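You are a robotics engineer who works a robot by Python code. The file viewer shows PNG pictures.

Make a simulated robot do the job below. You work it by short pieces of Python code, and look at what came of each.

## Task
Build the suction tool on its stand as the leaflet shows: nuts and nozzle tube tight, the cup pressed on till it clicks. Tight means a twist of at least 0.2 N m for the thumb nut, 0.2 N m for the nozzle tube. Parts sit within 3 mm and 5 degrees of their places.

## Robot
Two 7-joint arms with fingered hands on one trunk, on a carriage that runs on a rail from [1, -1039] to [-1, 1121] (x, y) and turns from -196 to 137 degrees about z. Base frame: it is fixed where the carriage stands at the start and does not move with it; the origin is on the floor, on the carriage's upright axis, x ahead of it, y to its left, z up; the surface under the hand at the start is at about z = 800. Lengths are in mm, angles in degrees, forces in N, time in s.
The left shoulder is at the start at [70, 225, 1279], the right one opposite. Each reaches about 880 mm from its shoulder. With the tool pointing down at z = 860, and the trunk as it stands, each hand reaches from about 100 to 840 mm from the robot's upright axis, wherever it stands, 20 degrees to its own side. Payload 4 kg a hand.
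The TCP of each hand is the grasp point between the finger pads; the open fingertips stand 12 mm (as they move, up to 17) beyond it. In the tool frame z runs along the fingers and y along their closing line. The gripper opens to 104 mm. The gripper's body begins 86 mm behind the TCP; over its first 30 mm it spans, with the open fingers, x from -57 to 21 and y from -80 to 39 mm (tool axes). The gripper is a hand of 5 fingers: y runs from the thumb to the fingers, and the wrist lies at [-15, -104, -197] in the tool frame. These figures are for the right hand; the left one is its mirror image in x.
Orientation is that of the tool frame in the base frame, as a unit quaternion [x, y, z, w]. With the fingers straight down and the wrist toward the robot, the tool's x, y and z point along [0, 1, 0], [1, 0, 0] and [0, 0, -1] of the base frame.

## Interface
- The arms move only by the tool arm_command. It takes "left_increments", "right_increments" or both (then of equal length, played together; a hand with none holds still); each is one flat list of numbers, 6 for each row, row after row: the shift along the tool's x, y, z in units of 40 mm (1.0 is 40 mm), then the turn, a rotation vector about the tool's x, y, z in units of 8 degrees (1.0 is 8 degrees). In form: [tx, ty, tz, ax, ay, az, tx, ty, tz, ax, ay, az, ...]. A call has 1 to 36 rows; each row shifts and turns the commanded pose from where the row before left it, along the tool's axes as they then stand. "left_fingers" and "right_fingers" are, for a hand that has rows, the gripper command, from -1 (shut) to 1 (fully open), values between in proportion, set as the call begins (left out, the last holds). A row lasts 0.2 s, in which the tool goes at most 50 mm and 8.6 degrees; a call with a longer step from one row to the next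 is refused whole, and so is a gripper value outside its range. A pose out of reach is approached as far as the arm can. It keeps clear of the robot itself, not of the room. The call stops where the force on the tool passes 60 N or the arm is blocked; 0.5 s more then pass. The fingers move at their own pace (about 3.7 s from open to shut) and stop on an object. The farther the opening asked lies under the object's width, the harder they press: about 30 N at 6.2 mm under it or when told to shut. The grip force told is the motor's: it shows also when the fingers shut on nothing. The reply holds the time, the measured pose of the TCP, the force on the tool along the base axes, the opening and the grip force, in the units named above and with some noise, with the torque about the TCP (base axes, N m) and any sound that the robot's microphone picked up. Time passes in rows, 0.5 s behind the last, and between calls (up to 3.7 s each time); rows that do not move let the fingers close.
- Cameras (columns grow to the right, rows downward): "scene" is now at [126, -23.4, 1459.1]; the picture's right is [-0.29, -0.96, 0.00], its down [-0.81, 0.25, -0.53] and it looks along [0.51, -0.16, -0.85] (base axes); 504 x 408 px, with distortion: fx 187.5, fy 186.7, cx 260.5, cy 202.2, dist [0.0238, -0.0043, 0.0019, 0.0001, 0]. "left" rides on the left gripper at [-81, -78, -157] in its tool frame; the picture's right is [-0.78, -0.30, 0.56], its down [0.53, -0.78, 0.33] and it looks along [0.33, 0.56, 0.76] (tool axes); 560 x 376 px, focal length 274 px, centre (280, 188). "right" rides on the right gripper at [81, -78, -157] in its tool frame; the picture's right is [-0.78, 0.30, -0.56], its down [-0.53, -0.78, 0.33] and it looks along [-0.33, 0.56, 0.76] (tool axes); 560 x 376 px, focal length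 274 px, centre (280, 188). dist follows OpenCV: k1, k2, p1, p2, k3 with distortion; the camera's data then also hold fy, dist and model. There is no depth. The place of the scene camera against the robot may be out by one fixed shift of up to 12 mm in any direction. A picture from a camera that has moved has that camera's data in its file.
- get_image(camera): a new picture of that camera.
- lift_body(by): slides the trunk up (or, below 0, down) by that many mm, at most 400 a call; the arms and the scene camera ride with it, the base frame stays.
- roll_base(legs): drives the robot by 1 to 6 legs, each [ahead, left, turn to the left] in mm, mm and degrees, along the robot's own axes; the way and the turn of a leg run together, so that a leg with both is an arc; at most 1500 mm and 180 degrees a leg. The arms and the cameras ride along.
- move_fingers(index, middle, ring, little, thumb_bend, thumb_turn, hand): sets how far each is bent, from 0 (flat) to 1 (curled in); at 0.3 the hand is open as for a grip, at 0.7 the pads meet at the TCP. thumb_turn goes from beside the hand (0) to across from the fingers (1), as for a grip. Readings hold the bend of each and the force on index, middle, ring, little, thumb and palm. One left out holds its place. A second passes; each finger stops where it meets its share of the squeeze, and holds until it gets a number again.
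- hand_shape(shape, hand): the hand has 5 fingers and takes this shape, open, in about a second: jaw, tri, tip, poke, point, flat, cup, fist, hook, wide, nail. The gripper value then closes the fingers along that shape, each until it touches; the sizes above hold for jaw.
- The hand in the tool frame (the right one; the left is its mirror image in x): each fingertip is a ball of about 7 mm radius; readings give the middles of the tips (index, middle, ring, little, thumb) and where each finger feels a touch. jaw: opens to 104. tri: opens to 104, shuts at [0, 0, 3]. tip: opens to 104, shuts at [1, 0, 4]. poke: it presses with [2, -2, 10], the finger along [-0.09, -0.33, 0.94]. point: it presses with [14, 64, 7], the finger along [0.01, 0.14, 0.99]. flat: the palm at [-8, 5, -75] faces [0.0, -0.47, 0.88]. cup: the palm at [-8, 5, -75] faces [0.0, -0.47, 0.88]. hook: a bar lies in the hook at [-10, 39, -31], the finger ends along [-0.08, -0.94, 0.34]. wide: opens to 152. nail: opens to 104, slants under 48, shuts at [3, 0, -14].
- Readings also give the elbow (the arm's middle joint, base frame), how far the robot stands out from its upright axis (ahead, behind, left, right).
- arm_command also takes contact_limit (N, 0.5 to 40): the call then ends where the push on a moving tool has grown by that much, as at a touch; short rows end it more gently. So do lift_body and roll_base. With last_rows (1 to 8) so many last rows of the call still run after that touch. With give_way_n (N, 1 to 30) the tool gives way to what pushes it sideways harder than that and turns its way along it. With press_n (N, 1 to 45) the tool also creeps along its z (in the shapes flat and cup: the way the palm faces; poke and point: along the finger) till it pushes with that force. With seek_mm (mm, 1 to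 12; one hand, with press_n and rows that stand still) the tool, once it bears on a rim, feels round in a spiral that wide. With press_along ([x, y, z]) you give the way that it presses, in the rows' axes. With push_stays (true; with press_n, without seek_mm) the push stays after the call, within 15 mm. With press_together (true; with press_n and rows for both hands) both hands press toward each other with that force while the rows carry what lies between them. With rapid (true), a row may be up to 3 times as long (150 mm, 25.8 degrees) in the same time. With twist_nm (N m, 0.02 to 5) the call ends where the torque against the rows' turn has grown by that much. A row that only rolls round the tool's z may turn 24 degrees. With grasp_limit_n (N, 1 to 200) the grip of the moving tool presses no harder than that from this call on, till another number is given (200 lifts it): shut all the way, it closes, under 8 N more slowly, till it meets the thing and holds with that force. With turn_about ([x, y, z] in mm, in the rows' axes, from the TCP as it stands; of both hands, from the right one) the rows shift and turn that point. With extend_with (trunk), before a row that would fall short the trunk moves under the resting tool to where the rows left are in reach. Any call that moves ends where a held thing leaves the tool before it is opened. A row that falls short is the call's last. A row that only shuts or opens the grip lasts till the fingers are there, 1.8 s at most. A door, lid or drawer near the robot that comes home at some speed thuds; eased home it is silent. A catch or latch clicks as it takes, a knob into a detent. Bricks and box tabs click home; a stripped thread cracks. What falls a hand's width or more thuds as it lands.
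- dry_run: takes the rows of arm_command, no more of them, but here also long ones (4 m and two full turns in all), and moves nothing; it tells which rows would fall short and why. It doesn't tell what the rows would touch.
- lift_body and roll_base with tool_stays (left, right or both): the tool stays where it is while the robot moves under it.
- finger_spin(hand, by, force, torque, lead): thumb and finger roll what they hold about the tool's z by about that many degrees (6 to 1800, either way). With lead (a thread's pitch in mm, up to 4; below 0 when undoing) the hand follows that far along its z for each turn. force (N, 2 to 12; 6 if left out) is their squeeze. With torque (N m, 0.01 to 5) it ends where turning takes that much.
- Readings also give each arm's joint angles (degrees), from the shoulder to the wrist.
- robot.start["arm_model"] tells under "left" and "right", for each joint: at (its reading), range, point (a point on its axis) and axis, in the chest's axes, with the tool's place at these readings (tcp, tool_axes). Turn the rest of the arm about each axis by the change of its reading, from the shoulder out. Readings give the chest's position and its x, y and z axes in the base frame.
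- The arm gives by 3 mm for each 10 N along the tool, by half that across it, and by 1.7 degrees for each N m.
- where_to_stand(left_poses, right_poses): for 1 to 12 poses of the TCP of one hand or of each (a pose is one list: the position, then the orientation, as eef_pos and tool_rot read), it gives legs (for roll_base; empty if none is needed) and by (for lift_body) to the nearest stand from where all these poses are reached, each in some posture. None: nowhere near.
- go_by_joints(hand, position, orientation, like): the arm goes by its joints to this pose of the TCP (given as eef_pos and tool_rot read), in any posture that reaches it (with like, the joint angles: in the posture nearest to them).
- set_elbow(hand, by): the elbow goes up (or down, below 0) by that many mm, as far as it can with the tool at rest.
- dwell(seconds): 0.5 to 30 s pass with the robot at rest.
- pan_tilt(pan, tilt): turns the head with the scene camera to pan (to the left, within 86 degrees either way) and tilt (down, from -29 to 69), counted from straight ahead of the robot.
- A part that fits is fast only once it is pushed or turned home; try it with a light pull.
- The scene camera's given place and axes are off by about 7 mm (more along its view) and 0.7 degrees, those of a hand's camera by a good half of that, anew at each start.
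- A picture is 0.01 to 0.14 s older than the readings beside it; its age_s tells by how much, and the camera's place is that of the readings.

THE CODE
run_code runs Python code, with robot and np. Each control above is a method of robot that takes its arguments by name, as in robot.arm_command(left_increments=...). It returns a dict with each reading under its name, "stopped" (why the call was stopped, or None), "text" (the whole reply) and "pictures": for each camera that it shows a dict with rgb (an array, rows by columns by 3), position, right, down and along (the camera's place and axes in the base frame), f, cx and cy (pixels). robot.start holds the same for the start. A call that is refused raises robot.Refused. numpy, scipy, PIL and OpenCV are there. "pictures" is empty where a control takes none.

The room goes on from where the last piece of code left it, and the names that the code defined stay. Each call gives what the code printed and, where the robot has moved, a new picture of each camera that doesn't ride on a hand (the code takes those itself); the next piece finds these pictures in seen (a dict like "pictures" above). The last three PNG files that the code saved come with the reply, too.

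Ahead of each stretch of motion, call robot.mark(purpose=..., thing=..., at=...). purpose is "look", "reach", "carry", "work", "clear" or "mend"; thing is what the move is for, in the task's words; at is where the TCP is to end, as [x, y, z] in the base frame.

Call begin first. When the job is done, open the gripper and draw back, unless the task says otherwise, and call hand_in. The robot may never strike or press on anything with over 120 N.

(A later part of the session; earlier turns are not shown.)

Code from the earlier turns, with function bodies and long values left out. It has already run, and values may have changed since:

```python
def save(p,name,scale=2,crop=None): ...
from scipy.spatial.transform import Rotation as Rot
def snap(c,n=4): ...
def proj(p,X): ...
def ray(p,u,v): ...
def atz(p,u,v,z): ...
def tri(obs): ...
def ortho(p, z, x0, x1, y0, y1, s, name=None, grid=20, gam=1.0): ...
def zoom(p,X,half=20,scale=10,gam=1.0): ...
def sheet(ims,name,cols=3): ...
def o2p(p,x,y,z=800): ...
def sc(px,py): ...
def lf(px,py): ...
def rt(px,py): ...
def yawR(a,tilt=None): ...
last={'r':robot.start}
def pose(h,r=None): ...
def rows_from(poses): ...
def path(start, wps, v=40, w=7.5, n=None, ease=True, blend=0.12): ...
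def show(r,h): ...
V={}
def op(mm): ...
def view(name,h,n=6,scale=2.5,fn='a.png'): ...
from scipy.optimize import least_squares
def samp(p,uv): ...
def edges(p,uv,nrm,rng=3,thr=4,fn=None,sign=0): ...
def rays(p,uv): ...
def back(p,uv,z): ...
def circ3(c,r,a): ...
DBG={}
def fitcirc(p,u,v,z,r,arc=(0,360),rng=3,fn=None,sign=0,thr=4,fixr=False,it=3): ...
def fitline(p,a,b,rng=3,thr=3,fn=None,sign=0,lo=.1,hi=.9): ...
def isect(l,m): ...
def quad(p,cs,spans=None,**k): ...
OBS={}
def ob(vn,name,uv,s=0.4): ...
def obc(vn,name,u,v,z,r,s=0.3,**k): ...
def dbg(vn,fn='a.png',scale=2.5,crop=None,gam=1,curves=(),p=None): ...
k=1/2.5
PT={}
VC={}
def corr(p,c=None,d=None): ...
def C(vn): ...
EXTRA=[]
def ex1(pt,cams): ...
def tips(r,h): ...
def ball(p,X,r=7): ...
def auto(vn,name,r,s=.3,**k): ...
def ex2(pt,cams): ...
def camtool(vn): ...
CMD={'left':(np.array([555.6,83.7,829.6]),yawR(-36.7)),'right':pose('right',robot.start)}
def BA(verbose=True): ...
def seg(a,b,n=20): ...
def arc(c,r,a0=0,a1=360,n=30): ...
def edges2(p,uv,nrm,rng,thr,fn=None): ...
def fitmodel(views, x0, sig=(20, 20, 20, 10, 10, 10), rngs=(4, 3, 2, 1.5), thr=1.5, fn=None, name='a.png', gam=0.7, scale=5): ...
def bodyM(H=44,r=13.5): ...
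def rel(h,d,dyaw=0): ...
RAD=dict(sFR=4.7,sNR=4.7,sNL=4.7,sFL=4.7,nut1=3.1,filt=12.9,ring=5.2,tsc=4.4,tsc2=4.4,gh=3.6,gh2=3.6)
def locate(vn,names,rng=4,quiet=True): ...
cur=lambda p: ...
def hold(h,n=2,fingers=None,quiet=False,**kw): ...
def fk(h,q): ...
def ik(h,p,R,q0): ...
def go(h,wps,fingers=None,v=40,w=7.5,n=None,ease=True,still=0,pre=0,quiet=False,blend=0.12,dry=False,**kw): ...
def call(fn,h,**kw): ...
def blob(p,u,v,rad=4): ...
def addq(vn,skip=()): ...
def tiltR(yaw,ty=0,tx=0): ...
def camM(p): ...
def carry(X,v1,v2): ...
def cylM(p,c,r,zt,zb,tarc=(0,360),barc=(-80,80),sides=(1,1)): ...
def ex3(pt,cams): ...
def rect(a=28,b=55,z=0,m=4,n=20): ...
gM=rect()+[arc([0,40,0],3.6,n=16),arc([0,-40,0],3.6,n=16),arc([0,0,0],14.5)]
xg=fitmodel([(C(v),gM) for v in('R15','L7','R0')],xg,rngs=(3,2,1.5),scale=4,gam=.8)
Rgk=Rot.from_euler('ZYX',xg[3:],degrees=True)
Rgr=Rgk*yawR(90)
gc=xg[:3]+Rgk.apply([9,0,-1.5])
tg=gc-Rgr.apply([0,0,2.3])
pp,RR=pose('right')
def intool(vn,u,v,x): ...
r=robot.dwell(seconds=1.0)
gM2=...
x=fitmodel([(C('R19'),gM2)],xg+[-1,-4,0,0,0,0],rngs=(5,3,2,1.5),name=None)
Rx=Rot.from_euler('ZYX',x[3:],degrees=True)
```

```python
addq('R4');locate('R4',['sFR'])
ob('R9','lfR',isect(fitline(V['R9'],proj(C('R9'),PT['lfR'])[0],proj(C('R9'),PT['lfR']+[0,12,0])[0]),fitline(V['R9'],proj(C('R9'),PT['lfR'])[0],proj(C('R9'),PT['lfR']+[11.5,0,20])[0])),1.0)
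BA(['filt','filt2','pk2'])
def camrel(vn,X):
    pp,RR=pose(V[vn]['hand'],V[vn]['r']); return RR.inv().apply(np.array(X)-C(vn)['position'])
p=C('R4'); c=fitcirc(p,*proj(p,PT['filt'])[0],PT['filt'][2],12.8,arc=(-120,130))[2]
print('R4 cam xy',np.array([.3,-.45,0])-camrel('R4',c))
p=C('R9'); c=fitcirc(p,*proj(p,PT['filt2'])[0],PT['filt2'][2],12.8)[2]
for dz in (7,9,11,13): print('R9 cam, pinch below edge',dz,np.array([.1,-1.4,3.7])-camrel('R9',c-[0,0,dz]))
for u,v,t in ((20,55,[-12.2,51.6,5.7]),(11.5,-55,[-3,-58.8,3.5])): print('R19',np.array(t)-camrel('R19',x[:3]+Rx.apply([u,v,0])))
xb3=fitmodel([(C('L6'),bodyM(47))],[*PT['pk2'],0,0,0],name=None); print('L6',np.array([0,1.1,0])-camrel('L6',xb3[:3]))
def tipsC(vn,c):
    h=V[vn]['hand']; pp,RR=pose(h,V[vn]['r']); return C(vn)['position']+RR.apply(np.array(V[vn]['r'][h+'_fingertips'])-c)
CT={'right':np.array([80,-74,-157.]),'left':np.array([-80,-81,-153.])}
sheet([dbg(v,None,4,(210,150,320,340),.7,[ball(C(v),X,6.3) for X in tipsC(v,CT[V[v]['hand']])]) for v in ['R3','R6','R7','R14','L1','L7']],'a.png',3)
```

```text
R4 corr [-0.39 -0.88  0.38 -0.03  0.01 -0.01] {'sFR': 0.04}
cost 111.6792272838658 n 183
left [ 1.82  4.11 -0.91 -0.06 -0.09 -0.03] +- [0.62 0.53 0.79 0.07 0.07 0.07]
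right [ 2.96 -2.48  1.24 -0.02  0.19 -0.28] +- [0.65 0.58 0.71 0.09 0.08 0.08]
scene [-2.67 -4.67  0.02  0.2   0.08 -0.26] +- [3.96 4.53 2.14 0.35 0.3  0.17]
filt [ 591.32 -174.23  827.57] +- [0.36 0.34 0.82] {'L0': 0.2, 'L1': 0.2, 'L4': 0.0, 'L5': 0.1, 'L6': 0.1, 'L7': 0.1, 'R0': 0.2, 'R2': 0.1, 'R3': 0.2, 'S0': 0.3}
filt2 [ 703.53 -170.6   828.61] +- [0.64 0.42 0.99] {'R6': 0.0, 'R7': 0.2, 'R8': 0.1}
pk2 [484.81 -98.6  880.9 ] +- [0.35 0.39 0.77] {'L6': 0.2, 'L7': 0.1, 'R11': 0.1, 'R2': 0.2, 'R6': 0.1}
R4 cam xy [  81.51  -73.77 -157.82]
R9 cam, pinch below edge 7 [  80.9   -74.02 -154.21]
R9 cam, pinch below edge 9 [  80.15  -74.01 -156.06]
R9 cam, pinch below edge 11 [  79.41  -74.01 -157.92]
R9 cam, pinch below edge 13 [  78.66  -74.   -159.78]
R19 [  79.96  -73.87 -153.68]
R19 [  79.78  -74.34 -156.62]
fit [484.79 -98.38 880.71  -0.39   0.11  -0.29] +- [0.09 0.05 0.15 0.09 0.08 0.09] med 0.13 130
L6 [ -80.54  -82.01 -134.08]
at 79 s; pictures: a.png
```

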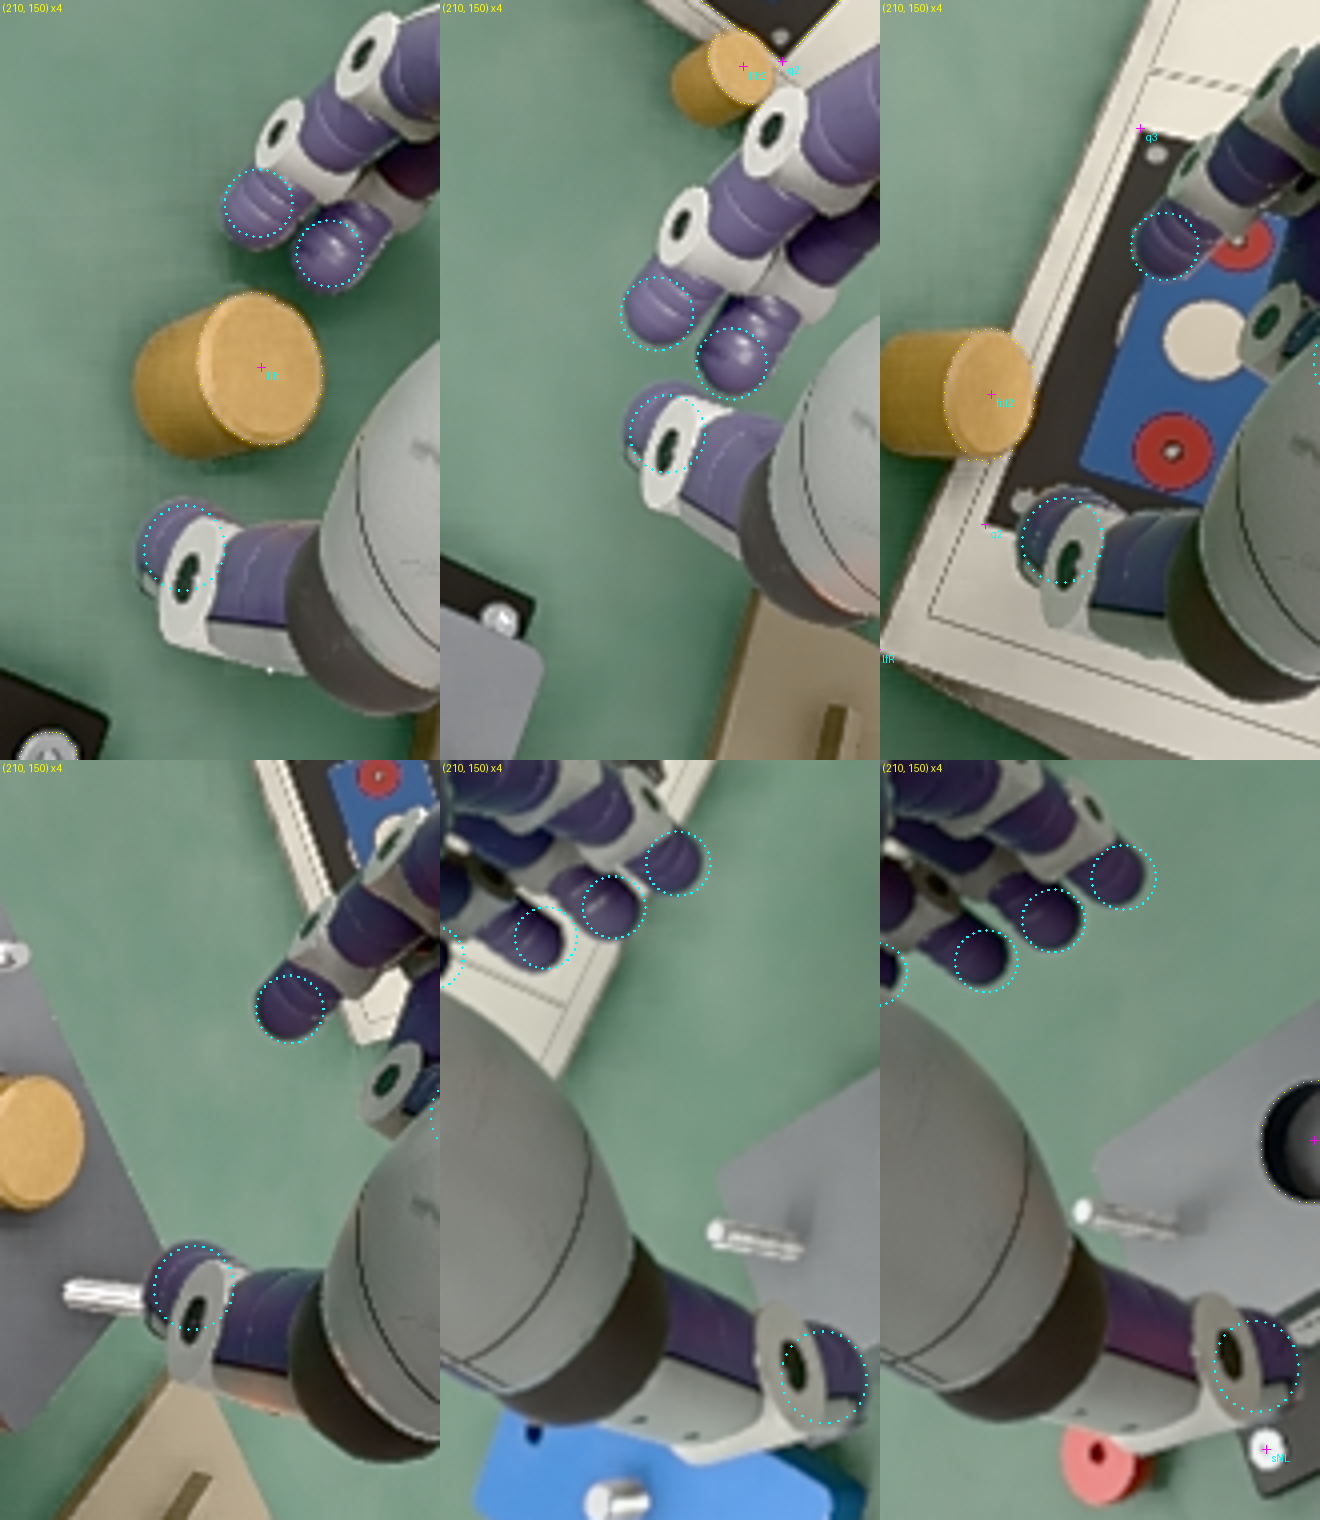

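```python
EXTRA.remove(ex3)
def ex3(pt,cams): return [(pt['pk2'][2]-877.2)/.25]
EXTRA.append(ex3)
VS=[.8,.8,.8,.07,.07,.07]
BA(['filt','pk2','gh','gh2','nut1','ring','bh'])
for v in ['R0','R2','R3','R4','R6','R7','R8','R11','R13','R15','R17','L1','L2','L4','L6','L8']:
    pp,RR=pose(V[v]['hand'],V[v]['r']); print(v,RR.inv().apply(C(v)['position']-pp))
CT={'right':np.array([80.3,-74,-156.5]),'left':np.array([-80.5,-82,-152.5])}
xg=fitmodel([(C(v),gM2) for v in('R17',)]+[(C('R15'),gM)],xg-[0,0,3.6,0,0,0],rngs=(3,2,1.5),name=None)
Rgk=Rot.from_euler('ZYX',xg[3:],degrees=True)
r=call('move_fingers','right',index=.255,middle=.255,thumb_bend=.21); print(r['right_bend'])
r=go('right',[rel('right',Rgk.apply([0,-1.5,-3.0]))],n=2,ease=False,contact_limit=3); print(r['right_bend'])
view('R20','right',fn=None); locate('R20',['nut1','sNR'])
x=fitmodel([(C('R20'),gM2)],xg+[-.5,-3.3,0,-.5,0,0],sig=(5,5,.2,3,.3,.3),rngs=(3,2,1.5),name=None)
Rx=Rot.from_euler('ZYX',x[3:],degrees=True)
print('tips in gasket frame',Rx.inv().apply(tipsC('R20',CT['right'])-x[:3])[[0,1,4]])
dbg('R20','a.png',5,(170,130,360,376),.8,[ball(C('R20'),X,6) for X in tipsC('R20',CT['right'])[[0,1,4]]])
```

```text
cost 101.7079843320997 n 183
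left [ 3.5   5.2   1.77 -0.05 -0.11 -0.03] +- [0.58 0.56 0.6  0.07 0.08 0.08]
right [ 0.61 -2.08  3.58 -0.05  0.23 -0.29] +- [0.5  0.64 0.56 0.1  0.08 0.08]
scene [-2.85 -3.74  2.86  0.15  0.07 -0.26] +- [3.98 4.54 2.14 0.35 0.3  0.17]
bh [570.69 192.54 819.65] +- [0.6  0.54 0.74] {'L0': 0.1, 'L1': 0.0, 'L8': 0.1, 'L9': 0.0, 'S0': 0.2}
filt [ 591.61 -174.05  824.32] +- [0.4  0.4  0.48] {'L0': 0.2, 'L1': 0.2, 'L4': 0.0, 'L5': 0.1, 'L6': 0.1, 'L7': 0.1, 'R0': 0.2, 'R2': 0.1, 'R3': 0.2, 'S0': 0.3}
gh [ 380.75 -263.33  807.76] +- [0.63 0.54 0.98] {'R0': 0.1, 'R15': 0.1, 'R17': 0.1, 'S0': 0.1}
gh2 [ 400.11 -183.56  807.36] +- [0.45 0.53 0.58] {'L4': 0.0, 'L5': 0.1, 'L6': 0.1, 'L7': 0.0, 'R15': 0.0, 'R17': 0.1, 'S0': 0.1}
nut1 [464.03  22.3  815.81] +- [0.46 0.49 0.43] {'L1': 0.1, 'L2': 0.1, 'L3': 0.0, 'L4': 0.1, 'L5': 0.0, 'L6': 0.1, 'L8': 0.1, 'L9': 0.1, 'R11': 0.1, 'R12': 0.0, 'R13': 0.1, 'R14': 0.0, 'R15': 0.2, 'R19': 0.0, 'S0': 0.1}
pk2 [485.19 -98.36 877.32] +- [0.4  0.45 0.25] {'L6': 0.2, 'L7': 0.0, 'R11': 0.3, 'R2': 0.1, 'R6': 0.1}
ring [ 473.31 -175.88  814.92] +- [0.46 0.46 0.71] {'L4': 0.0, 'L5': 0.1, 'L6': 0.1, 'L7': 0.1, 'R0': 0.1, 'R15': 0.1, 'S0': 0.0}
R0 [  81.68  -74.44 -156.67]
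R2 [  81.63  -73.71 -158.24]
R3 [  82.8   -74.14 -157.78]
R4 [  83.05  -74.41 -157.48]
R6 [  79.97  -74.88 -157.69]
R7 [  80.33  -74.77 -156.1 ]
R8 [  79.75  -72.61 -155.92]
R11 [  80.73  -74.15 -157.2 ]
R13 [  81.25  -72.82 -156.26]
R15 [  80.88  -74.53 -156.86]
R17 [  79.66  -73.33 -157.26]
L1 [ -80.88  -83.38 -151.78]
L2 [ -81.25  -81.85 -151.51]
L4 [ -80.39  -82.39 -150.73]
L6 [ -81.31  -81.02 -151.24]
L8 [ -81.04  -81.77 -152.34]
fit [ 390.41 -223.59  807.59  -13.42   -9.92    0.3 ] +- [0.11 0.03 0.18 0.06 0.18 0.14] med 0.13 284
t 80.0 stopped: None
right pos [ 398.7 -226.8  812.2] ypr [76.28  0.2  -8.92] F [0.4, 0.6, -0.4] M [0.01, -0.03, 0.03] open 118.1 grip 0.0 ff [0.0, 0.0, 0.0, 0.1, 0.0, 0.0]
  tips [[7.3, 66.1, 0.1], [-11.5, 66.2, 2.6], [-23.6, -17.1, -43.5], [-33.9, -15.3, -50.2], [-3.8, -67.3, -1.7]] q [8.6, 59.0, -41.4, 111.0, 70.8, -43.3, -50.7]
   left_mean force : [0.0, -0.12, 0.08]
   right_mean force : [-0.08, -0.17, 0.34]
[0.25, 0.25, 0.9, 0.9, 0.27, 0.99]
t 80.9 stopped: None
right pos [ 397.  -227.7  809.3] ypr [76.28  0.2  -8.92] F [0.0, -0.4, -0.3] M [-0.02, 0.02, 0.0] open 117.1 grip 0.2 ff [0.0, 0.0, 0.0, 0.1, 0.0, 0.0]
  tips [[7.3, 66.1, 0.1], [-11.0, 68.0, 3.1], [-23.6, -17.1, -43.5], [-33.9, -15.3, -50.2], [-3.8, -66.5, -0.5]] q [8.4, 59.0, -41.5, 110.5, 71.1, -42.9, -51.3]
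   right joints allow a turn about the tool's z of : [110.0, -210.0]
  err [-1.42 -0.42  0.06] [-0.05  0.31 -0.16]
[0.25, 0.25, 0.9, 0.9, 0.26, 0.99]
R20 corr [-0.32 -0.59 -0.08  0.    0.01  0.01] {'nut1': 0.07, 'sNR': 0.07}
fit [ 389.61 -227.1   807.56  -14.03   -9.77    0.27] +- [0.1  0.04 0.14 0.07 0.16 0.13] med 0.13 142
tips in gasket frame [[  0.04  67.43   0.58]
 [ 18.28  69.41  -2.7 ]
 [ 11.92 -65.1    1.96]]
at 81 s; pictures: scene, a.png
```

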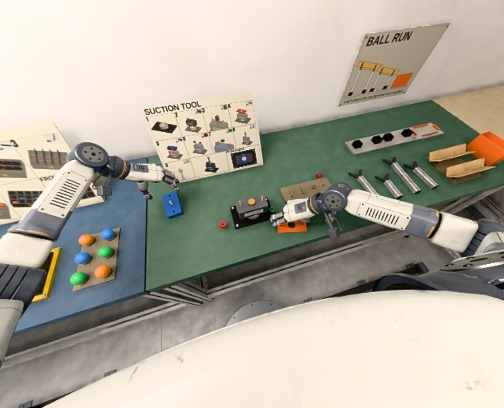

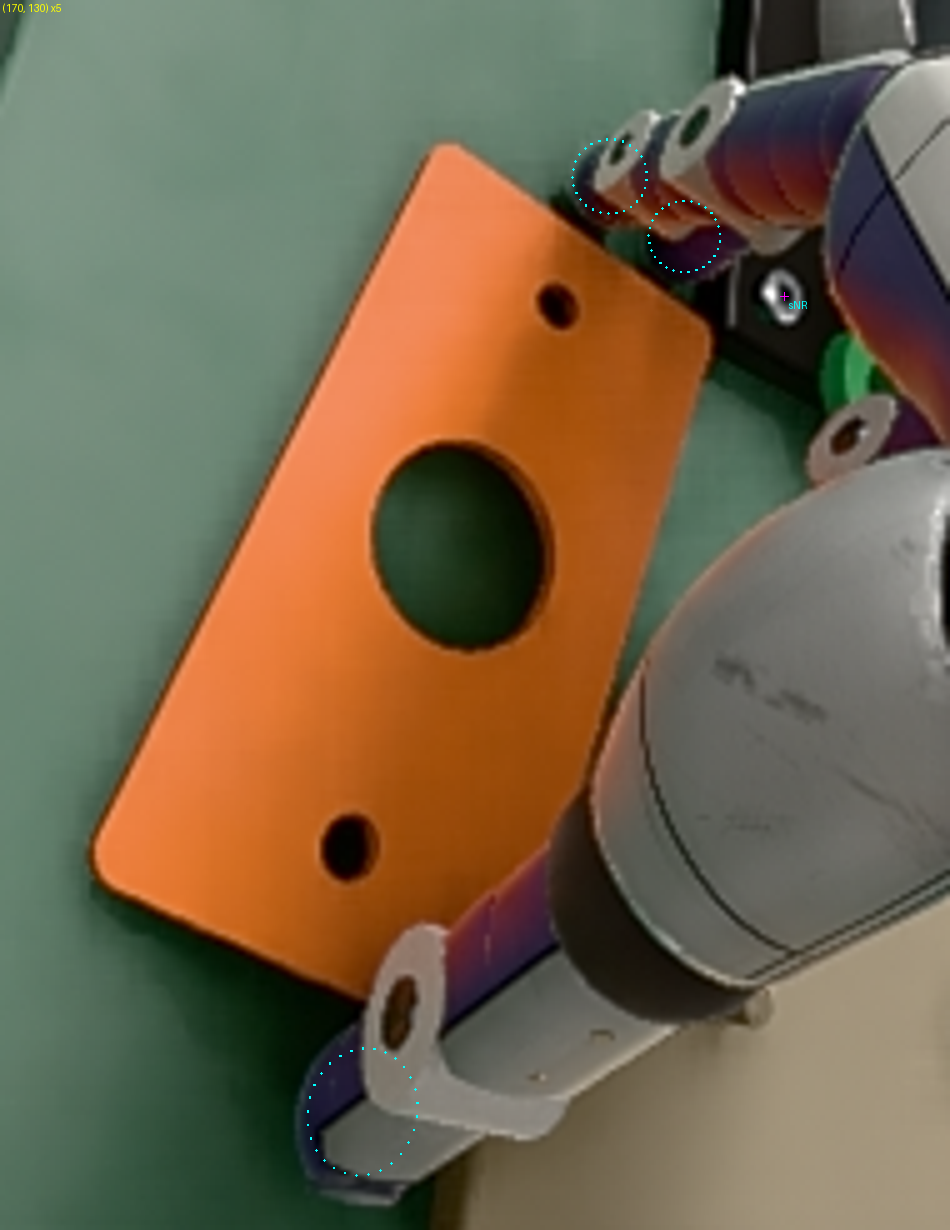

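```python
r=call('move_fingers','right',index=.42,middle=.42,thumb_bend=.42); print(r['right_bend'])
view('R21','right',fn=None); locate('R21',['nut1','sNR'])
x=fitmodel([(C('R21'),gM2)],x,rngs=(5,3,2,1.5),name=None)
Rx=Rot.from_euler('ZYX',x[3:],degrees=True)
print('tips in gasket frame',Rx.inv().apply(tipsC('R21',CT['right'])-x[:3])[[0,1,4]])
dbg('R21','a.png',5,(170,130,360,376),.8,[ball(C('R21'),X,6) for X in tipsC('R21',CT['right'])[[0,1,4]]])
```

```text
t 82.0 stopped: None
right pos [ 399.2 -226.9  810.4] ypr [76.19 -0.18 -9.1 ] F [-0.1, 0.9, 2.4] M [0.16, -0.06, -0.02] open 107.2 grip 3.3 ff [2.6, 2.1, 0.0, 0.0, 2.0, 0.0]
  tips [[8.5, 56.3, 3.2], [-11.8, 61.0, 5.3], [-23.6, -17.1, -43.5], [-33.9, -15.3, -50.2], [-4.0, -65.4, -0.9]] q [8.4, 59.1, -41.3, 110.6, 71.5, -42.7, -51.5]
   left_mean force : [-0.07, 0.07, -0.15]
   right_mean force : [-0.07, 0.44, 2.04]
   right_touch : [[7.7, 51.4, 1.9], [-8.4, 64.7, 12.5], None, None, [-3.8, -59.0, 1.4]]
[0.33, 0.29, 0.9, 0.9, 0.25, 0.99]
bad sNR 4.645310901230538 0.2970756702363704
R21 corr [ 0.11 -0.01  0.11  0.01 -0.01 -0.01] {'nut1': 0.01}
fit [ 388.46 -228.72  807.97  -11.58   -8.78   -0.81] +- [0.17 0.04 0.25 0.1  0.21 0.21] med 0.12 140
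tips in gasket frame [[  3.1   60.42  -0.59]
 [ 23.58  64.35  -2.53]
 [ 10.84 -61.71   2.21]]
at 82 s; pictures: scene, a.png
```

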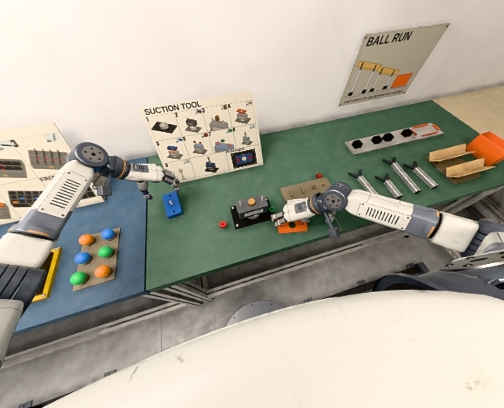

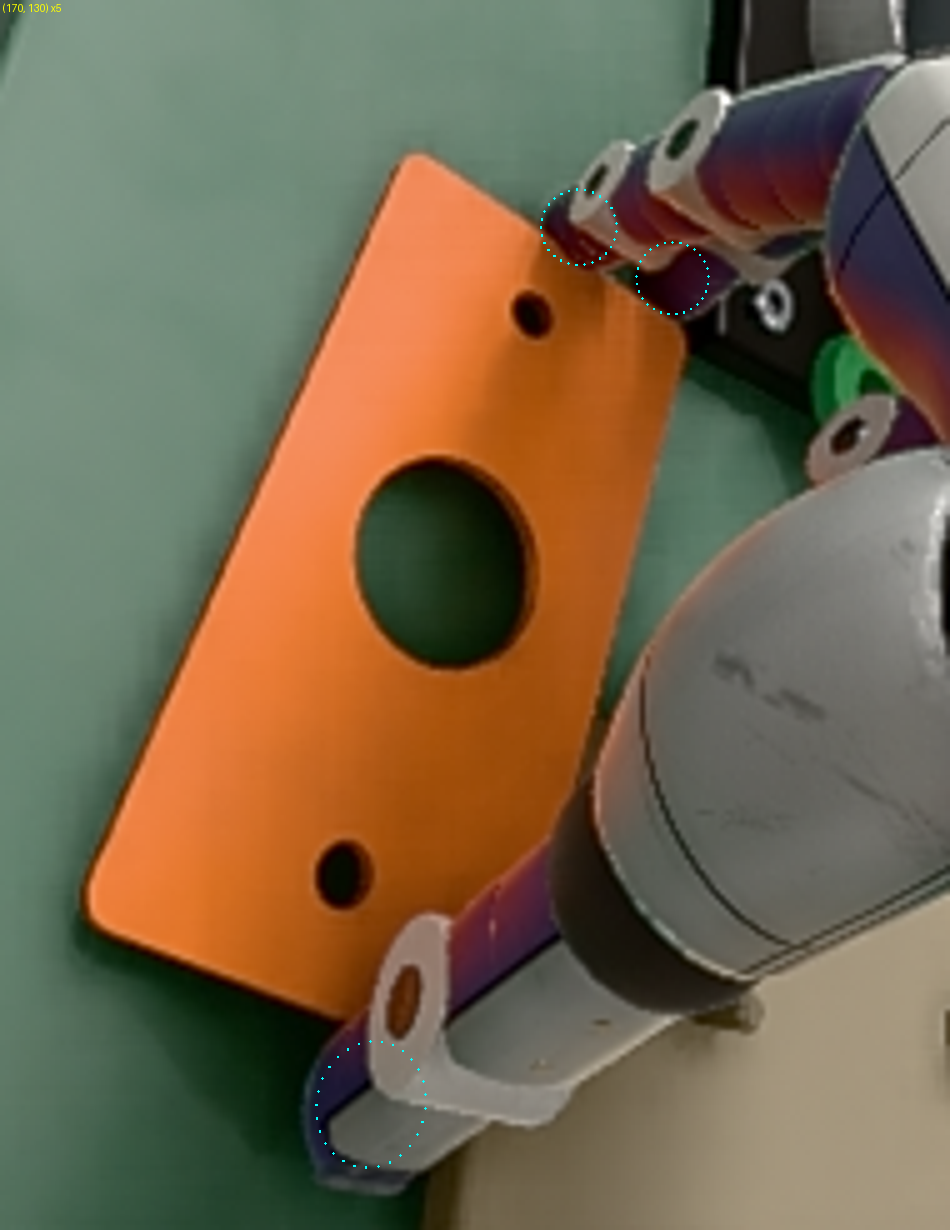

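```python
r=go('right',[rel('right',[0,0,2.0])],n=1,ease=False,grasp_limit_n=18); print(r['right_bend'])
r=call('move_fingers','right',index=.42,middle=.42,thumb_bend=.42); print(r['right_bend'])
view('R22','right',fn=None); locate('R22',['nut1','sNR'])
x=fitmodel([(C('R22'),gM2)],x,rngs=(5,3,2,1.5),name=None)
Rx=Rot.from_euler('ZYX',x[3:],degrees=True)
print('tips in gasket frame',Rx.inv().apply(tipsC('R22',CT['right'])-x[:3])[[0,1,4]])
dbg('R22','a.png',4,(170,130,360,376),.8,[ball(C('R22'),X,6) for X in tipsC('R22',CT['right'])[[0,1,4]]])
```

```text
t 82.5 stopped: None
right pos [ 399.2 -227.4  811.9] ypr [76.28  0.18 -9.03] F [0.7, 0.1, 0.0] M [-0.04, 0.02, 0.02] open 106.1 grip 2.0 ff [2.4, 0.0, 0.0, 0.0, 1.6, 0.1]
  tips [[8.5, 56.3, 3.2], [-11.8, 59.8, 5.1], [-23.6, -17.1, -43.5], [-33.9, -15.3, -50.2], [-4.0, -65.4, -0.9]] q [8.5, 59.2, -41.3, 110.9, 71.1, -43.0, -51.0]
   right_touch : [[8.3, 49.8, 2.2], None, None, None, [-3.1, -58.5, 2.8]]
   right joints allow a turn about the tool's z of : [110.0, -210.0]
  err [ 0.78 -0.12  0.66] [-0.06  0.2  -0.16]
[0.33, 0.29, 0.9, 0.9, 0.23, 0.99]
t 83.6 stopped: None
right pos [ 399.  -226.9  813.5] ypr [76.13  0.61 -9.2 ] F [-0.5, 1.0, 4.0] M [-0.24, 0.03, -0.05] open 98.3 grip 3.4 ff [1.3, 2.3, 0.0, 0.1, 4.4, 0.0]
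  tips [[6.5, 52.9, 2.5], [-10.6, 48.9, 5.6], [-23.6, -17.1, -43.5], [-33.9, -15.3, -50.2], [-3.4, -60.2, 1.3]] q [8.8, 59.1, -41.4, 111.3, 70.2, -43.6, -50.0]
   left_mean force : [0.04, 0.17, 0.01]
   right_mean force : [0.1, 1.33, 3.37]
   right_touch : [[5.8, 46.6, -3.0], [-10.6, 46.9, -2.3], None, None, [-2.9, -59.4, 6.3]]
[0.35, 0.37, 0.9, 0.9, 0.35, 0.98]
Traceback (most recent call last):
  File "code42", line 4, in <module>
    view('R22','right',fn=None); locate('R22',['nut1','sNR'])
                                 ~~~~~~^^^^^^^^^^^^^^^^^^^^^^
  File "code15", line 20, in locate
    VC[vn]=least_squares(res,np.zeros(6)).x
           ~~~~~~~~~~~~~^^^^^^^^^^^^^^^^^
  File "code15", line 18, in res
    e=(proj(corr(V[vn],None,d),[PT[n] for n in got])-[OBS[(vn,n)][0] for n in got]).ravel()/.25
       ~~~~^^^^^^^^^^^^^^^^^^^^^^^^^^^^^^^^^^^^^^^^^
  File "code2", line 10, in proj
    X=np.atleast_2d(np.array(X,float))-p['position']
      ~~~~~~~~~~~~~~~~~~~~~~~~~~~~~~~~^~~~~~~~~~~~~~
ValueError: operands could not be broadcast together with shapes (1,0) (3,)
at 84 s; pictures: scene
```

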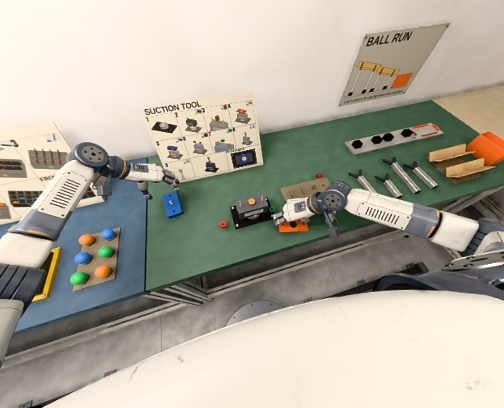

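```python
def locate(vn,names,rng=4):
    VC.pop(vn,None)
    for it in range(2):
        got=[n for (v,n) in OBS if v==vn and n not in names]
        for n in names:
            p=C(vn); u,v=proj(p,PT[n])[0]
            if not(4<u<556 and 4<v<372): continue
            try: uv,rr,c,e=fitcirc(p,u,v,PT[n][2],RAD[n],rng=rng if it==0 else 2.5)
            except Exception as ex: continue
            DBG.pop(id(p),None)
            if abs(rr-RAD[n])<.6 and e<.32: ob(vn,n,uv,.3); got.append(n)
            else: OBS.pop((vn,n),None)
        if not got: print('no landmarks'); return
        def res(d):
            e=(proj(corr(V[vn],None,d),[PT[n] for n in got])-[OBS[(vn,n)][0] for n in got]).ravel()/.25
            return np.r_[np.sign(e)*np.sqrt(9*np.log1p(e*e/9)),d/[1,1,1,.1,.1,.1]]
        VC[vn]=least_squares(res,np.zeros(6)).x
    print(vn,'corr',VC[vn],{n:round(float(np.linalg.norm(proj(C(vn),PT[n])[0]-OBS[(vn,n)][0])),2) for n in got})
locate('R22',['nut1','sNR'])
dbg('R22','a.png',5,(170,130,360,376),.8,[ball(C('R22'),X,6) for X in tipsC('R22',CT['right'])[[0,1,4]]])
```

```text
no landmarks
at 84 s; pictures: a.png
```

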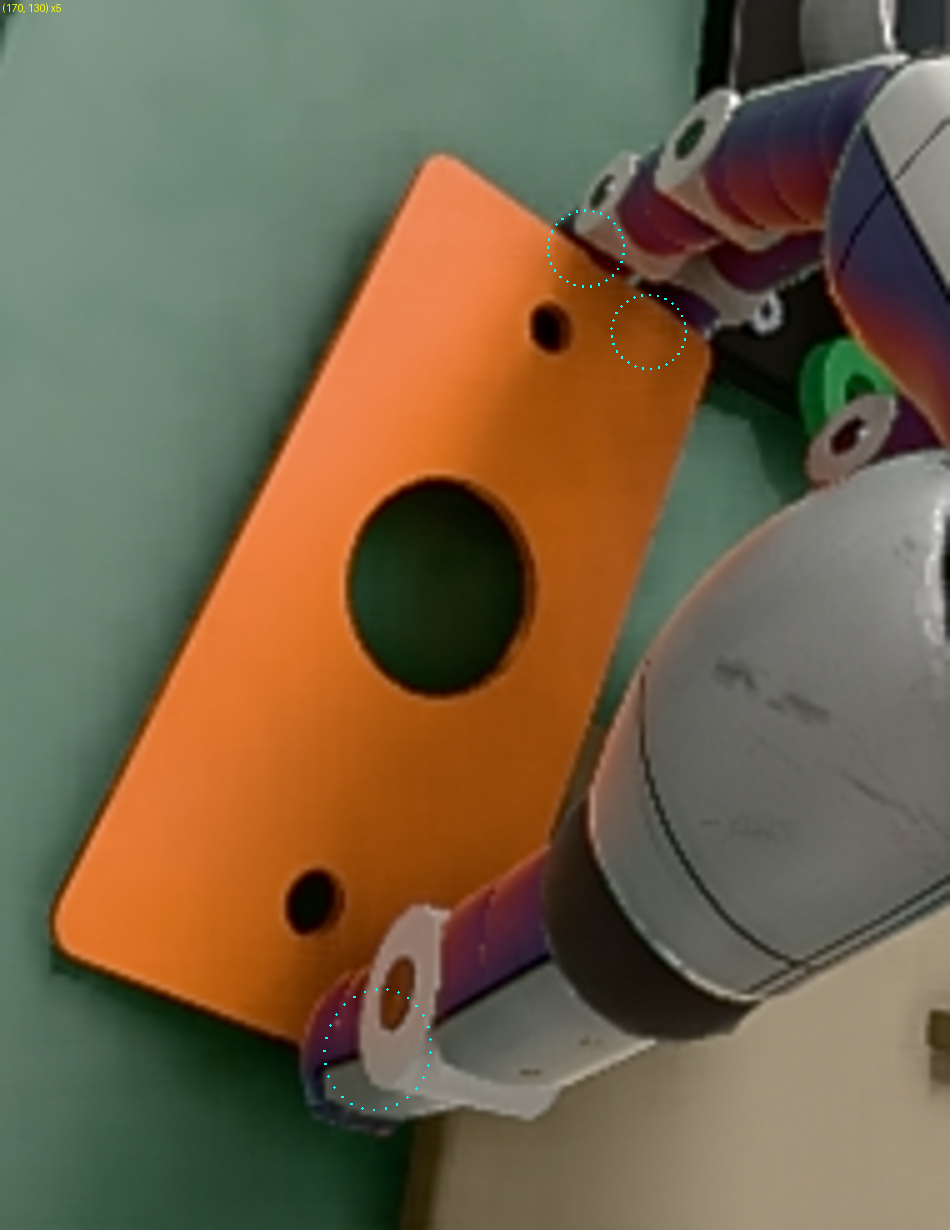

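```python
robot.mark(purpose='mend',thing='orange gasket',at=[396,-238,809])
r=call('move_fingers','right',index=.19,middle=.19,thumb_bend=.21); print(r['right_bend'])
view('R23','right',fn=None); locate('R23',['nut1','sNR'])
x=fitmodel([(C('R23'),gM2)],[*back(C('R23'),[258,246],807.6)[0],-14,-9.8,0],rngs=(8,5,3,2,1.5),name='b.png',scale=4)
Rx=Rot.from_euler('ZYX',x[3:],degrees=True)
print('tips in gasket frame',Rx.inv().apply(tipsC('R23',CT['right'])-x[:3])[[0,1,4]])
```

```text
t 84.9 stopped: None
right pos [ 397.  -226.8  811.8] ypr [76.28  0.2  -8.92] F [-0.2, -0.9, 0.2] M [-0.02, 0.02, -0.02] open 127.5 grip 0.2 ff [0.1, 0.0, 0.0, 0.0, 0.2, 0.0]
  tips [[7.8, 75.3, -4.2], [-11.3, 78.5, -0.4], [-23.6, -17.1, -43.5], [-33.9, -15.3, -50.2], [-4.2, -67.7, -1.8]] q [8.5, 59.2, -41.4, 110.9, 71.0, -43.1, -50.9]
   left_mean force : [-0.11, -0.05, 0.23]
   right_mean force : [0.19, 0.32, 1.34]
[0.18, 0.19, 0.9, 0.9, 0.13, 0.98]
R23 corr [-0.54  0.08  0.63  0.06 -0.01  0.03] {'nut1': 0.12, 'sNR': 0.06}
fit [ 388.52 -231.72  807.92  -12.54   -9.92    0.11] +- [0.16 0.04 0.24 0.09 0.21 0.21] med 0.12 142
tips in gasket frame [[  1.72  81.93   6.82]
 [ 20.81  84.72   2.66]
 [ 10.85 -61.3    5.48]]
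at 85 s; pictures: scene, b.png
```

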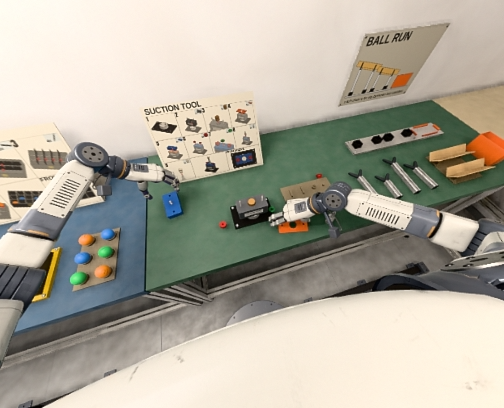

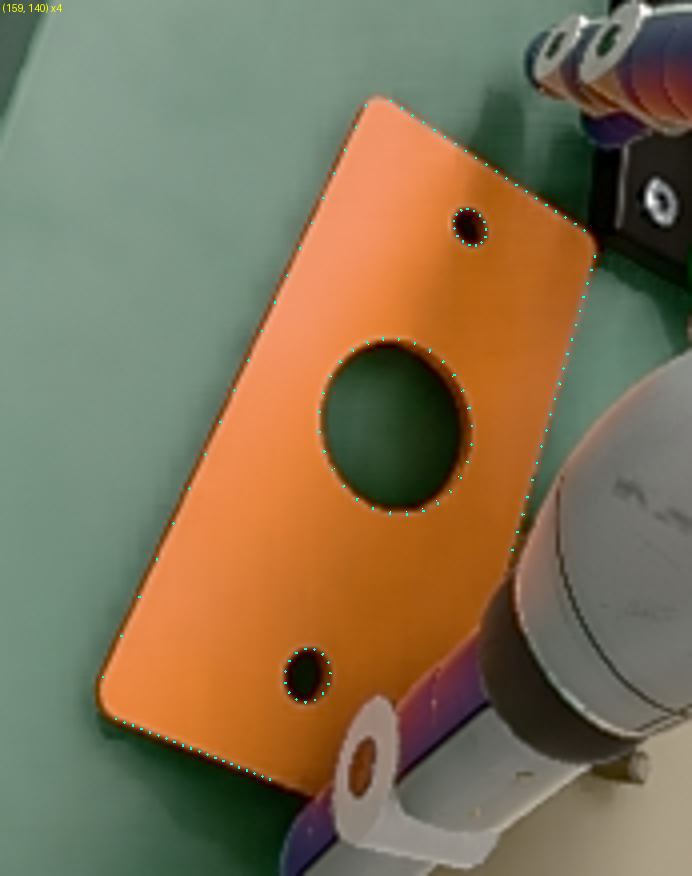

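```python
def tcpC(vn):
    h=V[vn]['hand']; pp,RR=pose(h,V[vn]['r']); return C(vn)['position']-RR.apply(CT[h]),RR
def to(h,vn,p,R):
    # command that takes the hand, as seen in view vn, to (p,R)
    a,A=tcpC(vn); return (CMD[h][0]+np.array(p)-a,R*A.inv()*CMD[h][1])
x[2]=807.8; Rx=Rot.from_euler('ZYX',[x[3],-9.85,0],degrees=True)
t=to('right','R23',x[:3]+Rx.apply([11,-5.5,.4]),Rx*yawR(90)); print(t[0]-CMD['right'][0])
r=go('right',[(t[0]+[0,0,2],t[1]),t],v=5,blend=0,grasp_limit_n=12)
r=call('move_fingers','right',index=.32,middle=.32,thumb_bend=.345); print(r['right_bend'])
view('R24','right',fn=None); locate('R24',['nut1','sNR'])
x=fitmodel([(C('R24'),gM2)],x,rngs=(6,4,3,2,1.5),name=None)
Rx=Rot.from_euler('ZYX',x[3:],degrees=True)
print('tips in gasket frame',Rx.inv().apply(tipsC('R24',CT['right'])-x[:3])[[0,1,4]])
dbg('R24','a.png',4,(170,130,360,376),.8,[ball(C('R24'),X,6) for X in tipsC('R24',CT['right'])[[0,1,4]]])
```

```text
[  0.8  -12.42  -2.33]
t 86.2 stopped: None
right pos [ 400.  -241.   810.7] ypr [ 77.29   0.37 -10.2 ] F [0.0, -0.7, 0.1] M [0.02, 0.0, -0.03] open 125.8 grip 0.1 ff [0.0, 0.0, 0.1, 0.0, 0.1, 0.0]
  tips [[8.0, 74.0, -5.1], [-11.3, 78.5, -0.4], [-23.6, -17.1, -43.5], [-33.9, -15.3, -50.2], [-4.5, -65.8, -2.2]] q [8.0, 60.6, -41.1, 109.9, 73.6, -41.7, -55.2]
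   right joints allow a turn about the tool's z of : [110.0, -210.0]
  err [ 0.78 -1.3   1.8 ] [-0.49  0.05 -0.34]
t 87.5 stopped: None
right pos [ 399.7 -239.8  810.9] ypr [ 77.32   0.03 -10.16] F [0.4, 0.9, 1.8] M [0.09, -0.01, -0.06] open 107.7 grip 5.4 ff [2.3, 3.7, 0.0, 0.0, 4.6, 0.1]
  tips [[5.5, 64.9, 0.2], [-12.2, 63.6, 4.9], [-23.6, -17.1, -43.5], [-33.9, -15.3, -50.2], [2.4, -56.7, 2.1]] q [7.9, 60.7, -41.0, 110.0, 74.1, -41.5, -55.5]
   left_mean force : [-0.11, 0.23, -0.03]
   right_mean force : [-0.02, 0.09, 0.63]
   right_touch : [[6.9, 59.1, 0.0], [-10.4, 61.6, 6.5], None, None, [1.8, -51.0, 0.7]]
[0.26, 0.27, 0.9, 0.9, 0.36, 0.97]
R24 corr [-0.49  0.44  0.33  0.03  0.    0.04] {'nut1': 0.05}
fit [ 387.03 -231.49  807.98  -14.35  -10.21   -0.28] +- [0.18 0.07 0.27 0.09 0.25 0.2 ] med 0.13 142
tips in gasket frame [[  6.41  60.61   0.34]
 [ 24.13  59.86  -4.38]
 [ 12.99 -60.83  -2.74]]
at 88 s; pictures: scene, a.png
```

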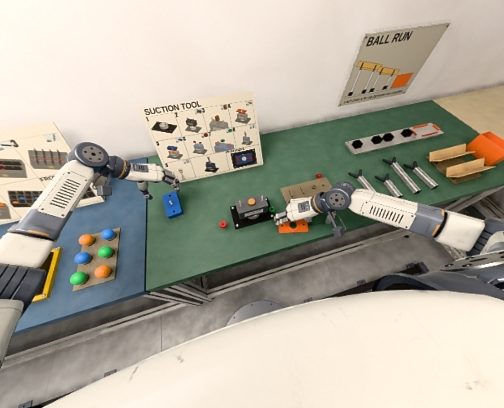

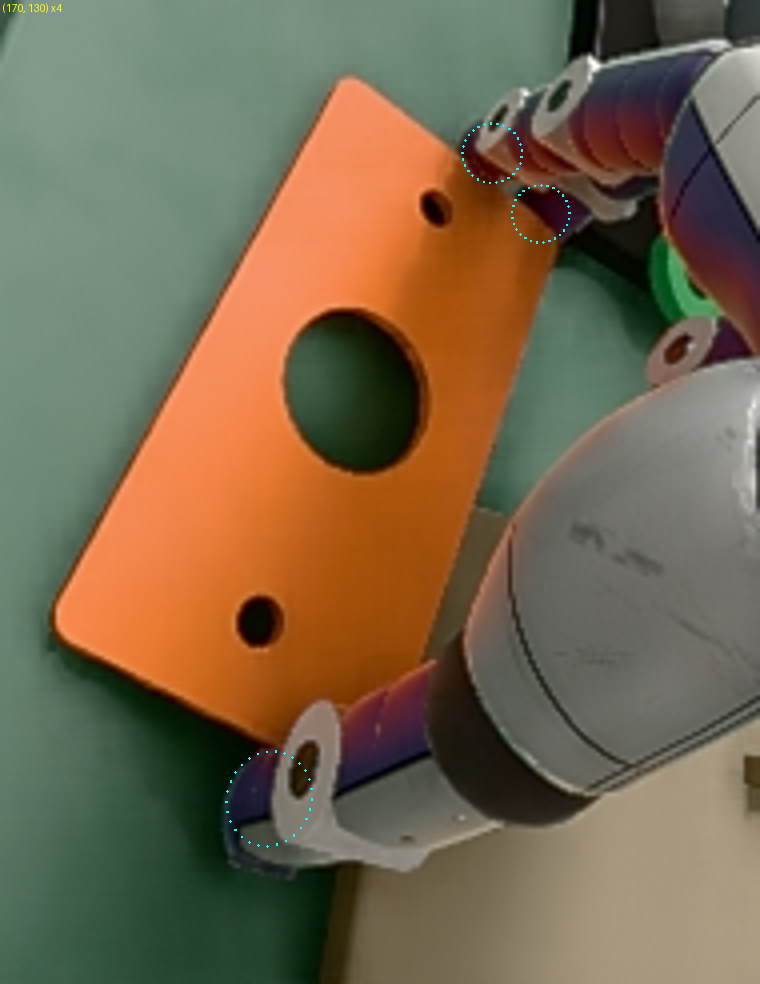

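```python
robot.mark(purpose='carry',thing='orange gasket',at=[497,-104,925])
r=go('right',[rel('right',[-2,0,16])],v=5)
view('R25','right',fn=None); locate('R25',['nut1','sNR'])
def carryx(x,v1,v2):
    a,b=C(v1),C(v2); Q=Rot.from_matrix(camM(b)@camM(a).T)
    return np.r_[carry(x[:3],v1,v2),(Q*Rot.from_euler('ZYX',x[3:],degrees=True)).as_euler('ZYX',degrees=True)]
x0=carryx(x,'R24','R25'); print(x0)
x=fitmodel([(C('R25'),gM2)],x0,rngs=(6,4,3,2,1.5),name=None)
Rx=Rot.from_euler('ZYX',x[3:],degrees=True)
print('tips in gasket frame',Rx.inv().apply(tipsC('R25',CT['right'])-x[:3])[[0,1,4]])
dbg('R25','a.png',4,(170,130,360,376),.8)
# studs
def studM(p,c,r=2.9,z0=3,z1=28):
    d=p['position']-np.array(c[:3]); a=np.degrees(np.arctan2(d[1],d[0])); h=np.degrees(np.arccos(r/np.hypot(*d[:2])))
    return [seg(e+[0,0,z0],e+[0,0,z1],14) for e in [np.array([np.cos(np.radians(a+s*h)),np.sin(np.radians(a+s*h)),0])*r for s in(-1,1)]]
pk=PT['pk2']
sL=fitmodel([(C(v),studM(C(v),pk+[0,40.8,0])) for v in('R11','R14','L7','R17')],[*(pk+[0,40.8,0]),0,0,0],sig=(3,3,.01,.01,.01,.01),rngs=(2,1.5),name='b.png',fn=lambda S:np.minimum(S.mean(-1),190))
sR=fitmodel([(C(v),studM(C(v),pk-[0,40.8,0],z1=18 if v=='R14' else 28)) for v in('R6','R14','L7','L6')],[*(pk-[0,40.8,0]),0,0,0],sig=(3,3,.01,.01,.01,.01),rngs=(2,1.5),name='c.png',fn=lambda S:np.minimum(S.mean(-1),190))
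print(sL[:3]-pk,sR[:3]-pk)
```

```text
t 89.1 stopped: None
right pos [ 397.5 -239.8  824.2] ypr [ 77.31   0.11 -10.4 ] F [-0.3, 0.3, -0.3] M [-0.01, -0.01, -0.02] open 107.3 grip 3.7 ff [1.5, 2.8, 0.0, 0.0, 4.3, 0.1]
  tips [[5.5, 64.9, 0.2], [-12.2, 63.6, 4.9], [-23.6, -17.1, -43.5], [-33.9, -15.3, -50.2], [-0.1, -57.3, 1.5]] q [7.9, 62.3, -40.3, 112.4, 74.1, -42.2, -53.6]
   right_touch : [[6.0, 58.5, 2.7], [-10.9, 58.5, 1.9], None, None, [-1.1, -50.7, 1.9]]
   right joints allow a turn about the tool's z of : [120.0, -210.0]
  err [ 0.28 -0.1  -0.7 ] [-0.28 -0.2  -0.31]
R25 corr [ 0.38  0.97 -0.01  0.01 -0.01 -0.03] {'nut1': 0.14, 'sNR': 0.14}
[ 384.91 -232.45  822.36  -14.39  -10.13   -0.38]
fit [ 386.3  -232.54  818.88  -13.73  -17.9     0.7 ] +- [0.16 0.06 0.25 0.07 0.31 0.21] med 0.12 142
tips in gasket frame [[  7.58  60.44   2.21]
 [ 24.53  59.38  -4.75]
 [ 15.15 -61.66   1.23]]
fit [484.84 -57.58 877.32  -0.    -0.     0.  ] +- [0.07 0.04 0.01 0.01 0.01 0.01] med 0.36 106
fit [ 485.59 -139.25  877.32   -0.     -0.      0.  ] +- [0.04 0.04 0.01 0.01 0.01 0.01] med 0.26 111
[-0.35 40.78 -0.  ] [  0.4  -40.89   0.  ]
at 89 s; pictures: scene, a.png, b.png, c.png
```

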